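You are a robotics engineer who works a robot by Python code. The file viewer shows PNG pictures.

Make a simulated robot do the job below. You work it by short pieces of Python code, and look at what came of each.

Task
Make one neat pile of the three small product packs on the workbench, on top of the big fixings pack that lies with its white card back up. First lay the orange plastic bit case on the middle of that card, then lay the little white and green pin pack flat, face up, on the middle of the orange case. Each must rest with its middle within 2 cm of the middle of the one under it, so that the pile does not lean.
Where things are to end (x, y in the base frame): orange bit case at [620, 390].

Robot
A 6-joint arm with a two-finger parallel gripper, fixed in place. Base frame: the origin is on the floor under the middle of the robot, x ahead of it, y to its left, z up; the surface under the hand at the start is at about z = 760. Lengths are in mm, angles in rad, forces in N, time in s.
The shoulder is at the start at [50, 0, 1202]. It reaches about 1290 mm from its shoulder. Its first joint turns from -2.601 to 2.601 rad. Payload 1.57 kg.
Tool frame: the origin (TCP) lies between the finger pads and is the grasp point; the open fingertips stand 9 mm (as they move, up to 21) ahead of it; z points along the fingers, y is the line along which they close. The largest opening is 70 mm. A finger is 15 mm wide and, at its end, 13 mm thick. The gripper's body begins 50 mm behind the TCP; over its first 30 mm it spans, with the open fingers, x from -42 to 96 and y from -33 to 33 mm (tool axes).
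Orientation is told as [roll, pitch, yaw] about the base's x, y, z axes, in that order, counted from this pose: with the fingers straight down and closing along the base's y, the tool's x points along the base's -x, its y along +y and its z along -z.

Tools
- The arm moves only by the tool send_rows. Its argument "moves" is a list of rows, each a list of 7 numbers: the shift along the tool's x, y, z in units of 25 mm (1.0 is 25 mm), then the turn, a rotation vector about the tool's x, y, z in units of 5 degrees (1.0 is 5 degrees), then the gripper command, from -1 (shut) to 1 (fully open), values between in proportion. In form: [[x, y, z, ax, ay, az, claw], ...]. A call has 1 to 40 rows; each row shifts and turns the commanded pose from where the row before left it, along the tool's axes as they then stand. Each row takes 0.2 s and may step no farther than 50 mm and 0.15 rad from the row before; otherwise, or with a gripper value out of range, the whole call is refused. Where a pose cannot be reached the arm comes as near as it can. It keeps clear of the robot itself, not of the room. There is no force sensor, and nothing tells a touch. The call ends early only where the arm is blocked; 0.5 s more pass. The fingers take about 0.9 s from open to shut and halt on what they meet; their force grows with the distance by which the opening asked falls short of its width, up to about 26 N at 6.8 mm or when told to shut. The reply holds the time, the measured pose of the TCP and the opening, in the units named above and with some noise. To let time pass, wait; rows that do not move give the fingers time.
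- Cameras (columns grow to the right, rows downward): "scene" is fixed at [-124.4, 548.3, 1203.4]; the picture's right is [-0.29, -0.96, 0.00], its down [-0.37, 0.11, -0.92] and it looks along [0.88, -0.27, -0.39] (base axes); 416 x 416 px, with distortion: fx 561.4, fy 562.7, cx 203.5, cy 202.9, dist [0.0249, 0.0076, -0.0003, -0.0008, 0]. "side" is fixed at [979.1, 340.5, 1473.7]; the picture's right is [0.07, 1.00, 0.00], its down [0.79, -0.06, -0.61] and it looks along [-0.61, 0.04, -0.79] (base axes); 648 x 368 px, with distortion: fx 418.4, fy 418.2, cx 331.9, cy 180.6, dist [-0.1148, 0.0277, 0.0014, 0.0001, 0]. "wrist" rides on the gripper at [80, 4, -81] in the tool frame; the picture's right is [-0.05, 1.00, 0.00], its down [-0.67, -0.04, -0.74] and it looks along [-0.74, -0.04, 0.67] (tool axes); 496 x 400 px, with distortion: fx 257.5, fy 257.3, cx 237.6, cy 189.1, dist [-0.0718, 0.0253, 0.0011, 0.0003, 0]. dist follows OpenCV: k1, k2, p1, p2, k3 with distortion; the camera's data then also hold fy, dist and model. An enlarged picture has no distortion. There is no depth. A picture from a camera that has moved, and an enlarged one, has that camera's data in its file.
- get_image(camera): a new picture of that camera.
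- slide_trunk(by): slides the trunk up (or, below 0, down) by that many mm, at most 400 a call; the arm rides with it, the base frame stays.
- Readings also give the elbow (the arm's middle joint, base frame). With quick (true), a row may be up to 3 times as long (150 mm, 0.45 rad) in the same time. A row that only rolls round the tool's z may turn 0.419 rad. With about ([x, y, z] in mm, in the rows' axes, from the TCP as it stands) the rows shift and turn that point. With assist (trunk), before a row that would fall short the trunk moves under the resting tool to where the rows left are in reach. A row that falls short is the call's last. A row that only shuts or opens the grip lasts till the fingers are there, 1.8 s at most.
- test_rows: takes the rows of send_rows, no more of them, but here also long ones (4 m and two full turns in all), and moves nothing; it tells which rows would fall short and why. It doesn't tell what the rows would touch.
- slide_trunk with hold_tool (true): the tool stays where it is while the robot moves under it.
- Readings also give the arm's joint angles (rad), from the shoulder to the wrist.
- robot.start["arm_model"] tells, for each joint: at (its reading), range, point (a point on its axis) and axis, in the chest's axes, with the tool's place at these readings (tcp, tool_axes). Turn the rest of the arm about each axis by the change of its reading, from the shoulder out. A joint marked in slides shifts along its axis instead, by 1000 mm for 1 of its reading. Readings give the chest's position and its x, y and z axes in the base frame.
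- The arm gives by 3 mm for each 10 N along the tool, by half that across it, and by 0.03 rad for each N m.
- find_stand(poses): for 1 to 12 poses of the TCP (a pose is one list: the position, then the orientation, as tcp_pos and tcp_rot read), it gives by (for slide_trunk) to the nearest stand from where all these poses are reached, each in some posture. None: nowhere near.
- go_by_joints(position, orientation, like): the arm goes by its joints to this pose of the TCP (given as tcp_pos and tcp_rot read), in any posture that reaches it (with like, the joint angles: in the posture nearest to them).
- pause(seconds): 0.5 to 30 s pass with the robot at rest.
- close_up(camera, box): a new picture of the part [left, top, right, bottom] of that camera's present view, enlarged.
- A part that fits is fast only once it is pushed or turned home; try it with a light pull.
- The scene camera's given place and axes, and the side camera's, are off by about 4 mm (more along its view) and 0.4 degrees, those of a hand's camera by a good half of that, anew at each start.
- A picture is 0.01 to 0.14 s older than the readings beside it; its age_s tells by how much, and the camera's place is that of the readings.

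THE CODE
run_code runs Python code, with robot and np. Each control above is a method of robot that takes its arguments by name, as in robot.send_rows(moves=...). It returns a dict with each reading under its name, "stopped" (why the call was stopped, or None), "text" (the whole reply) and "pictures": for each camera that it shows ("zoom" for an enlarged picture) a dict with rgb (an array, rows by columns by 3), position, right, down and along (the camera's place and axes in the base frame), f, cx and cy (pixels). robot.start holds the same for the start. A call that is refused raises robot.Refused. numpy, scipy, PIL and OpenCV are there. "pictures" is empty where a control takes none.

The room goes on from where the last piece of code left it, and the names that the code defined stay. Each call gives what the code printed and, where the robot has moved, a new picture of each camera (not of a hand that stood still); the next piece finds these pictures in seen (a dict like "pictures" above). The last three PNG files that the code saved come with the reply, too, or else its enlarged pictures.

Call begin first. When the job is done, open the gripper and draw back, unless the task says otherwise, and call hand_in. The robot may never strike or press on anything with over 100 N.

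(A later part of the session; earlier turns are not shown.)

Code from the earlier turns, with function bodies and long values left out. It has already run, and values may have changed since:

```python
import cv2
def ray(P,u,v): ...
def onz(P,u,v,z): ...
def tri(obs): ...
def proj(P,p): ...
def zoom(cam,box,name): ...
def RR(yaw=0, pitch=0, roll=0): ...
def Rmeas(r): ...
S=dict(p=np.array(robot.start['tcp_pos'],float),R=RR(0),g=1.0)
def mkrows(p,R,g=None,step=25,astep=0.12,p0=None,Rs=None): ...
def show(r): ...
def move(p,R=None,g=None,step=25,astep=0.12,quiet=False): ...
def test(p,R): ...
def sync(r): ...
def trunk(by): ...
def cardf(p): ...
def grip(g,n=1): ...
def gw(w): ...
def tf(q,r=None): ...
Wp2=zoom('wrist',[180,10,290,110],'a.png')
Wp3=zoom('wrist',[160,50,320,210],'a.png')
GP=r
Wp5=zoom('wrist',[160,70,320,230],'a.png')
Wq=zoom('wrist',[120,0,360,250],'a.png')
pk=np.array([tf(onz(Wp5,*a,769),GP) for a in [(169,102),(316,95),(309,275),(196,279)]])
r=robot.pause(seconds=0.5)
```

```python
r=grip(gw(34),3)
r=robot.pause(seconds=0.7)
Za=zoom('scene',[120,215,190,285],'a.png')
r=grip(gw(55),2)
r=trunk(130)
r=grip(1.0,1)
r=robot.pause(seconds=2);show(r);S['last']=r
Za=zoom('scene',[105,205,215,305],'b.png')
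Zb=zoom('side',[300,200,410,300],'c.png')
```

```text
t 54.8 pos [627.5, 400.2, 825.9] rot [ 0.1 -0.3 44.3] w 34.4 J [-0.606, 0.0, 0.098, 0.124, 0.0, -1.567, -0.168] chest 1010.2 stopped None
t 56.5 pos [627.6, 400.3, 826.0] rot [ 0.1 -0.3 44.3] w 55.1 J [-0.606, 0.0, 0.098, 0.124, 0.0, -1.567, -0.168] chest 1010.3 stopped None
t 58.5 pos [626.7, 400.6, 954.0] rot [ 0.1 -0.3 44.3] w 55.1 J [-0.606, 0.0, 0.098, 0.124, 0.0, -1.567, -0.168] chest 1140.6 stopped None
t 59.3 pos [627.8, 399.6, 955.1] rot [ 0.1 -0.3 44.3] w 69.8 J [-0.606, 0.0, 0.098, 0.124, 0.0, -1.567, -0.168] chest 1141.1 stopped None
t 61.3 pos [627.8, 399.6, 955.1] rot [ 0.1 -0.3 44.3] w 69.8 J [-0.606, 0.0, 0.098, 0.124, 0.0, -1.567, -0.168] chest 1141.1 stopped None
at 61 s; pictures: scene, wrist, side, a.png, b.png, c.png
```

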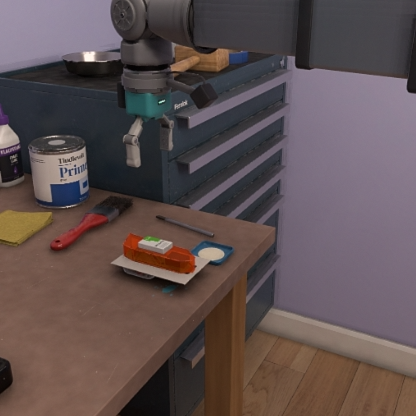

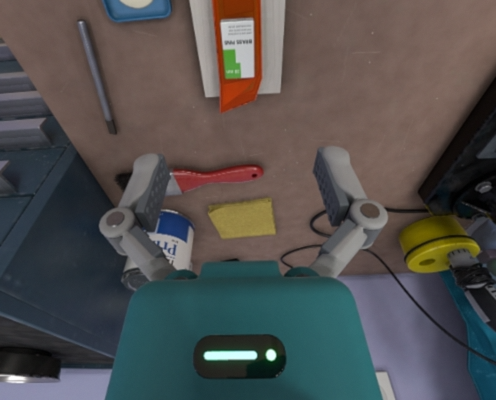

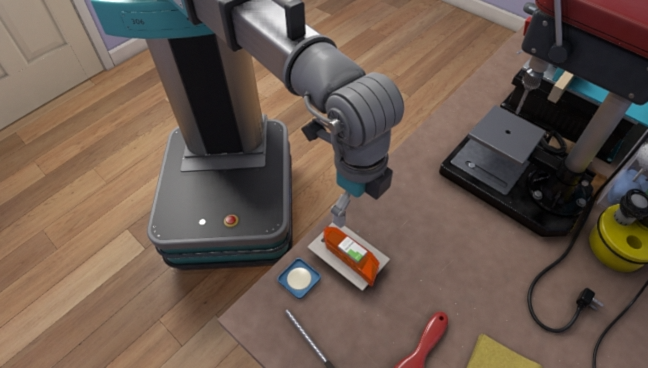

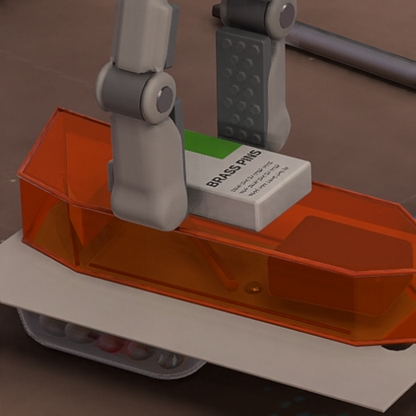

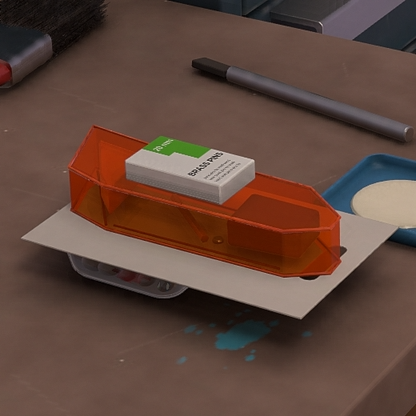

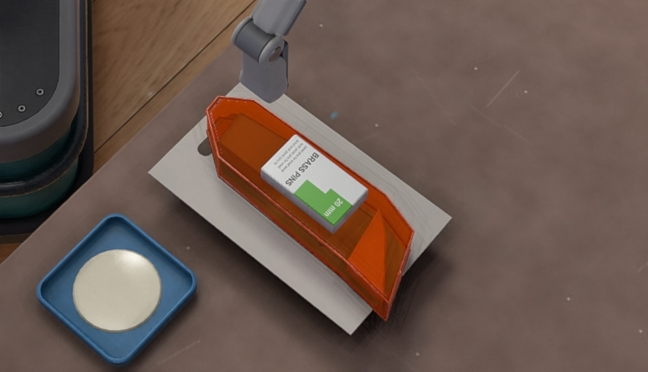

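```python
sync(S['last']);S['R']=RR(44.5)
r=move([575,348,S['p'][2]],RR(44.5),step=15)
r=robot.pause(seconds=5);show(r);S['last']=r
Wf=zoom('wrist',[160,0,320,160],'a.png')
Za2=zoom('scene',[105,205,215,305],'b.png')
print('change in scene view',np.abs(cv2.GaussianBlur(Za2['rgb'],(5,5),0).astype(int)-cv2.GaussianBlur(Za['rgb'],(5,5),0)).mean())
T=lambda L:np.array([tri([(Za,*a),(Zb,*b)])[0] for a,b in L])
card=T([((400,222),(148,172)),((21,238),(452,218)),((301,319),(240,83))]);print('card',card,card[:2].mean(0))
pin=T([((125,160),(367,190)),((219,187),(297,134)),((255,161),(261,168)),((160,136),(332,223))]);print('pin',pin,pin.mean(0))
case=T([((95,126),(388,302)),((339,213),(206,111)),((338,222),(217,97))]);print('case',case)
```

```text
t 62.8 pos [575.0, 346.8, 954.6] rot [ 0.1 -0.3 44.3] w 69.8 J [-0.586, 0.0, 0.061, 0.087, 0.0, -1.567, -0.188] chest 1141.1 stopped None
t 67.8 pos [575.1, 346.8, 954.7] rot [ 0.1 -0.3 44.3] w 69.8 J [-0.586, 0.0, 0.061, 0.087, 0.0, -1.567, -0.188] chest 1141.1 stopped None
change in scene view 1.6733292498767258
card [[604.  318.1 785.8]
 [639.7 467.2 784.3]
 [552.2 371.  780. ]] [621.85 392.65 785.05]
pin [[636.9 423.5 814.3]
 [603.7 392.7 813.8]
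 [621.1 373.7 813.9]
 [653.2 405.3 814.7]] [628.725 398.8   814.175]
case [[690.2 427.1 805.2]
 [582.8 349.4 806. ]
 [574.9 353.8 806.6]]
at 68 s; pictures: scene, wrist, side, a.png, b.png
```

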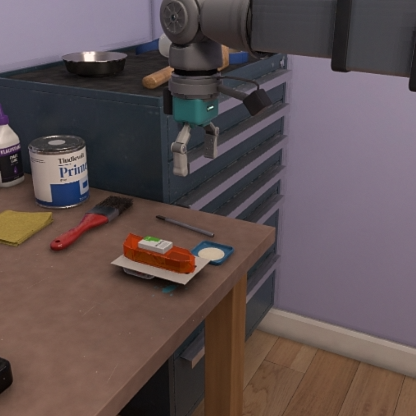

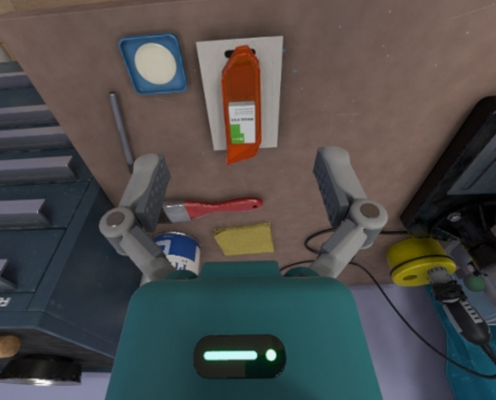

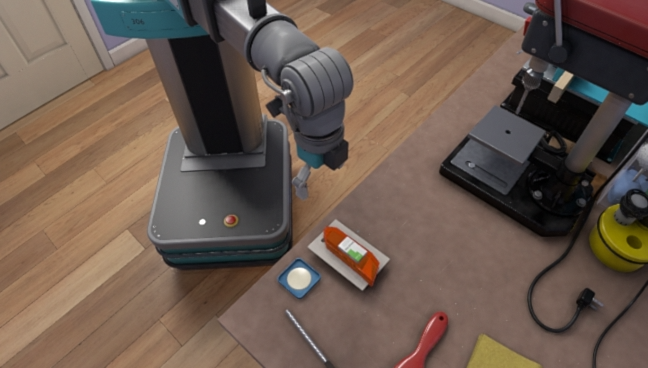

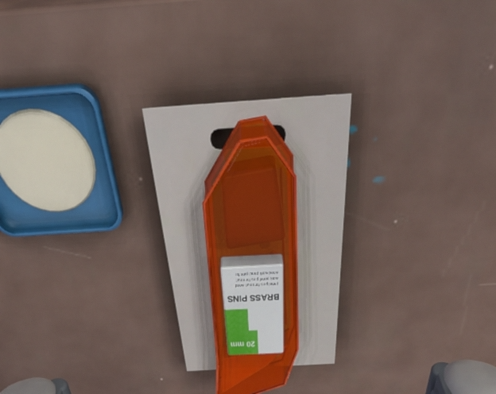

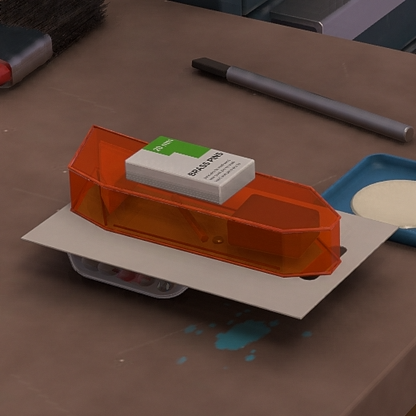

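Request:
hand_in()

```text
Handed in.
```

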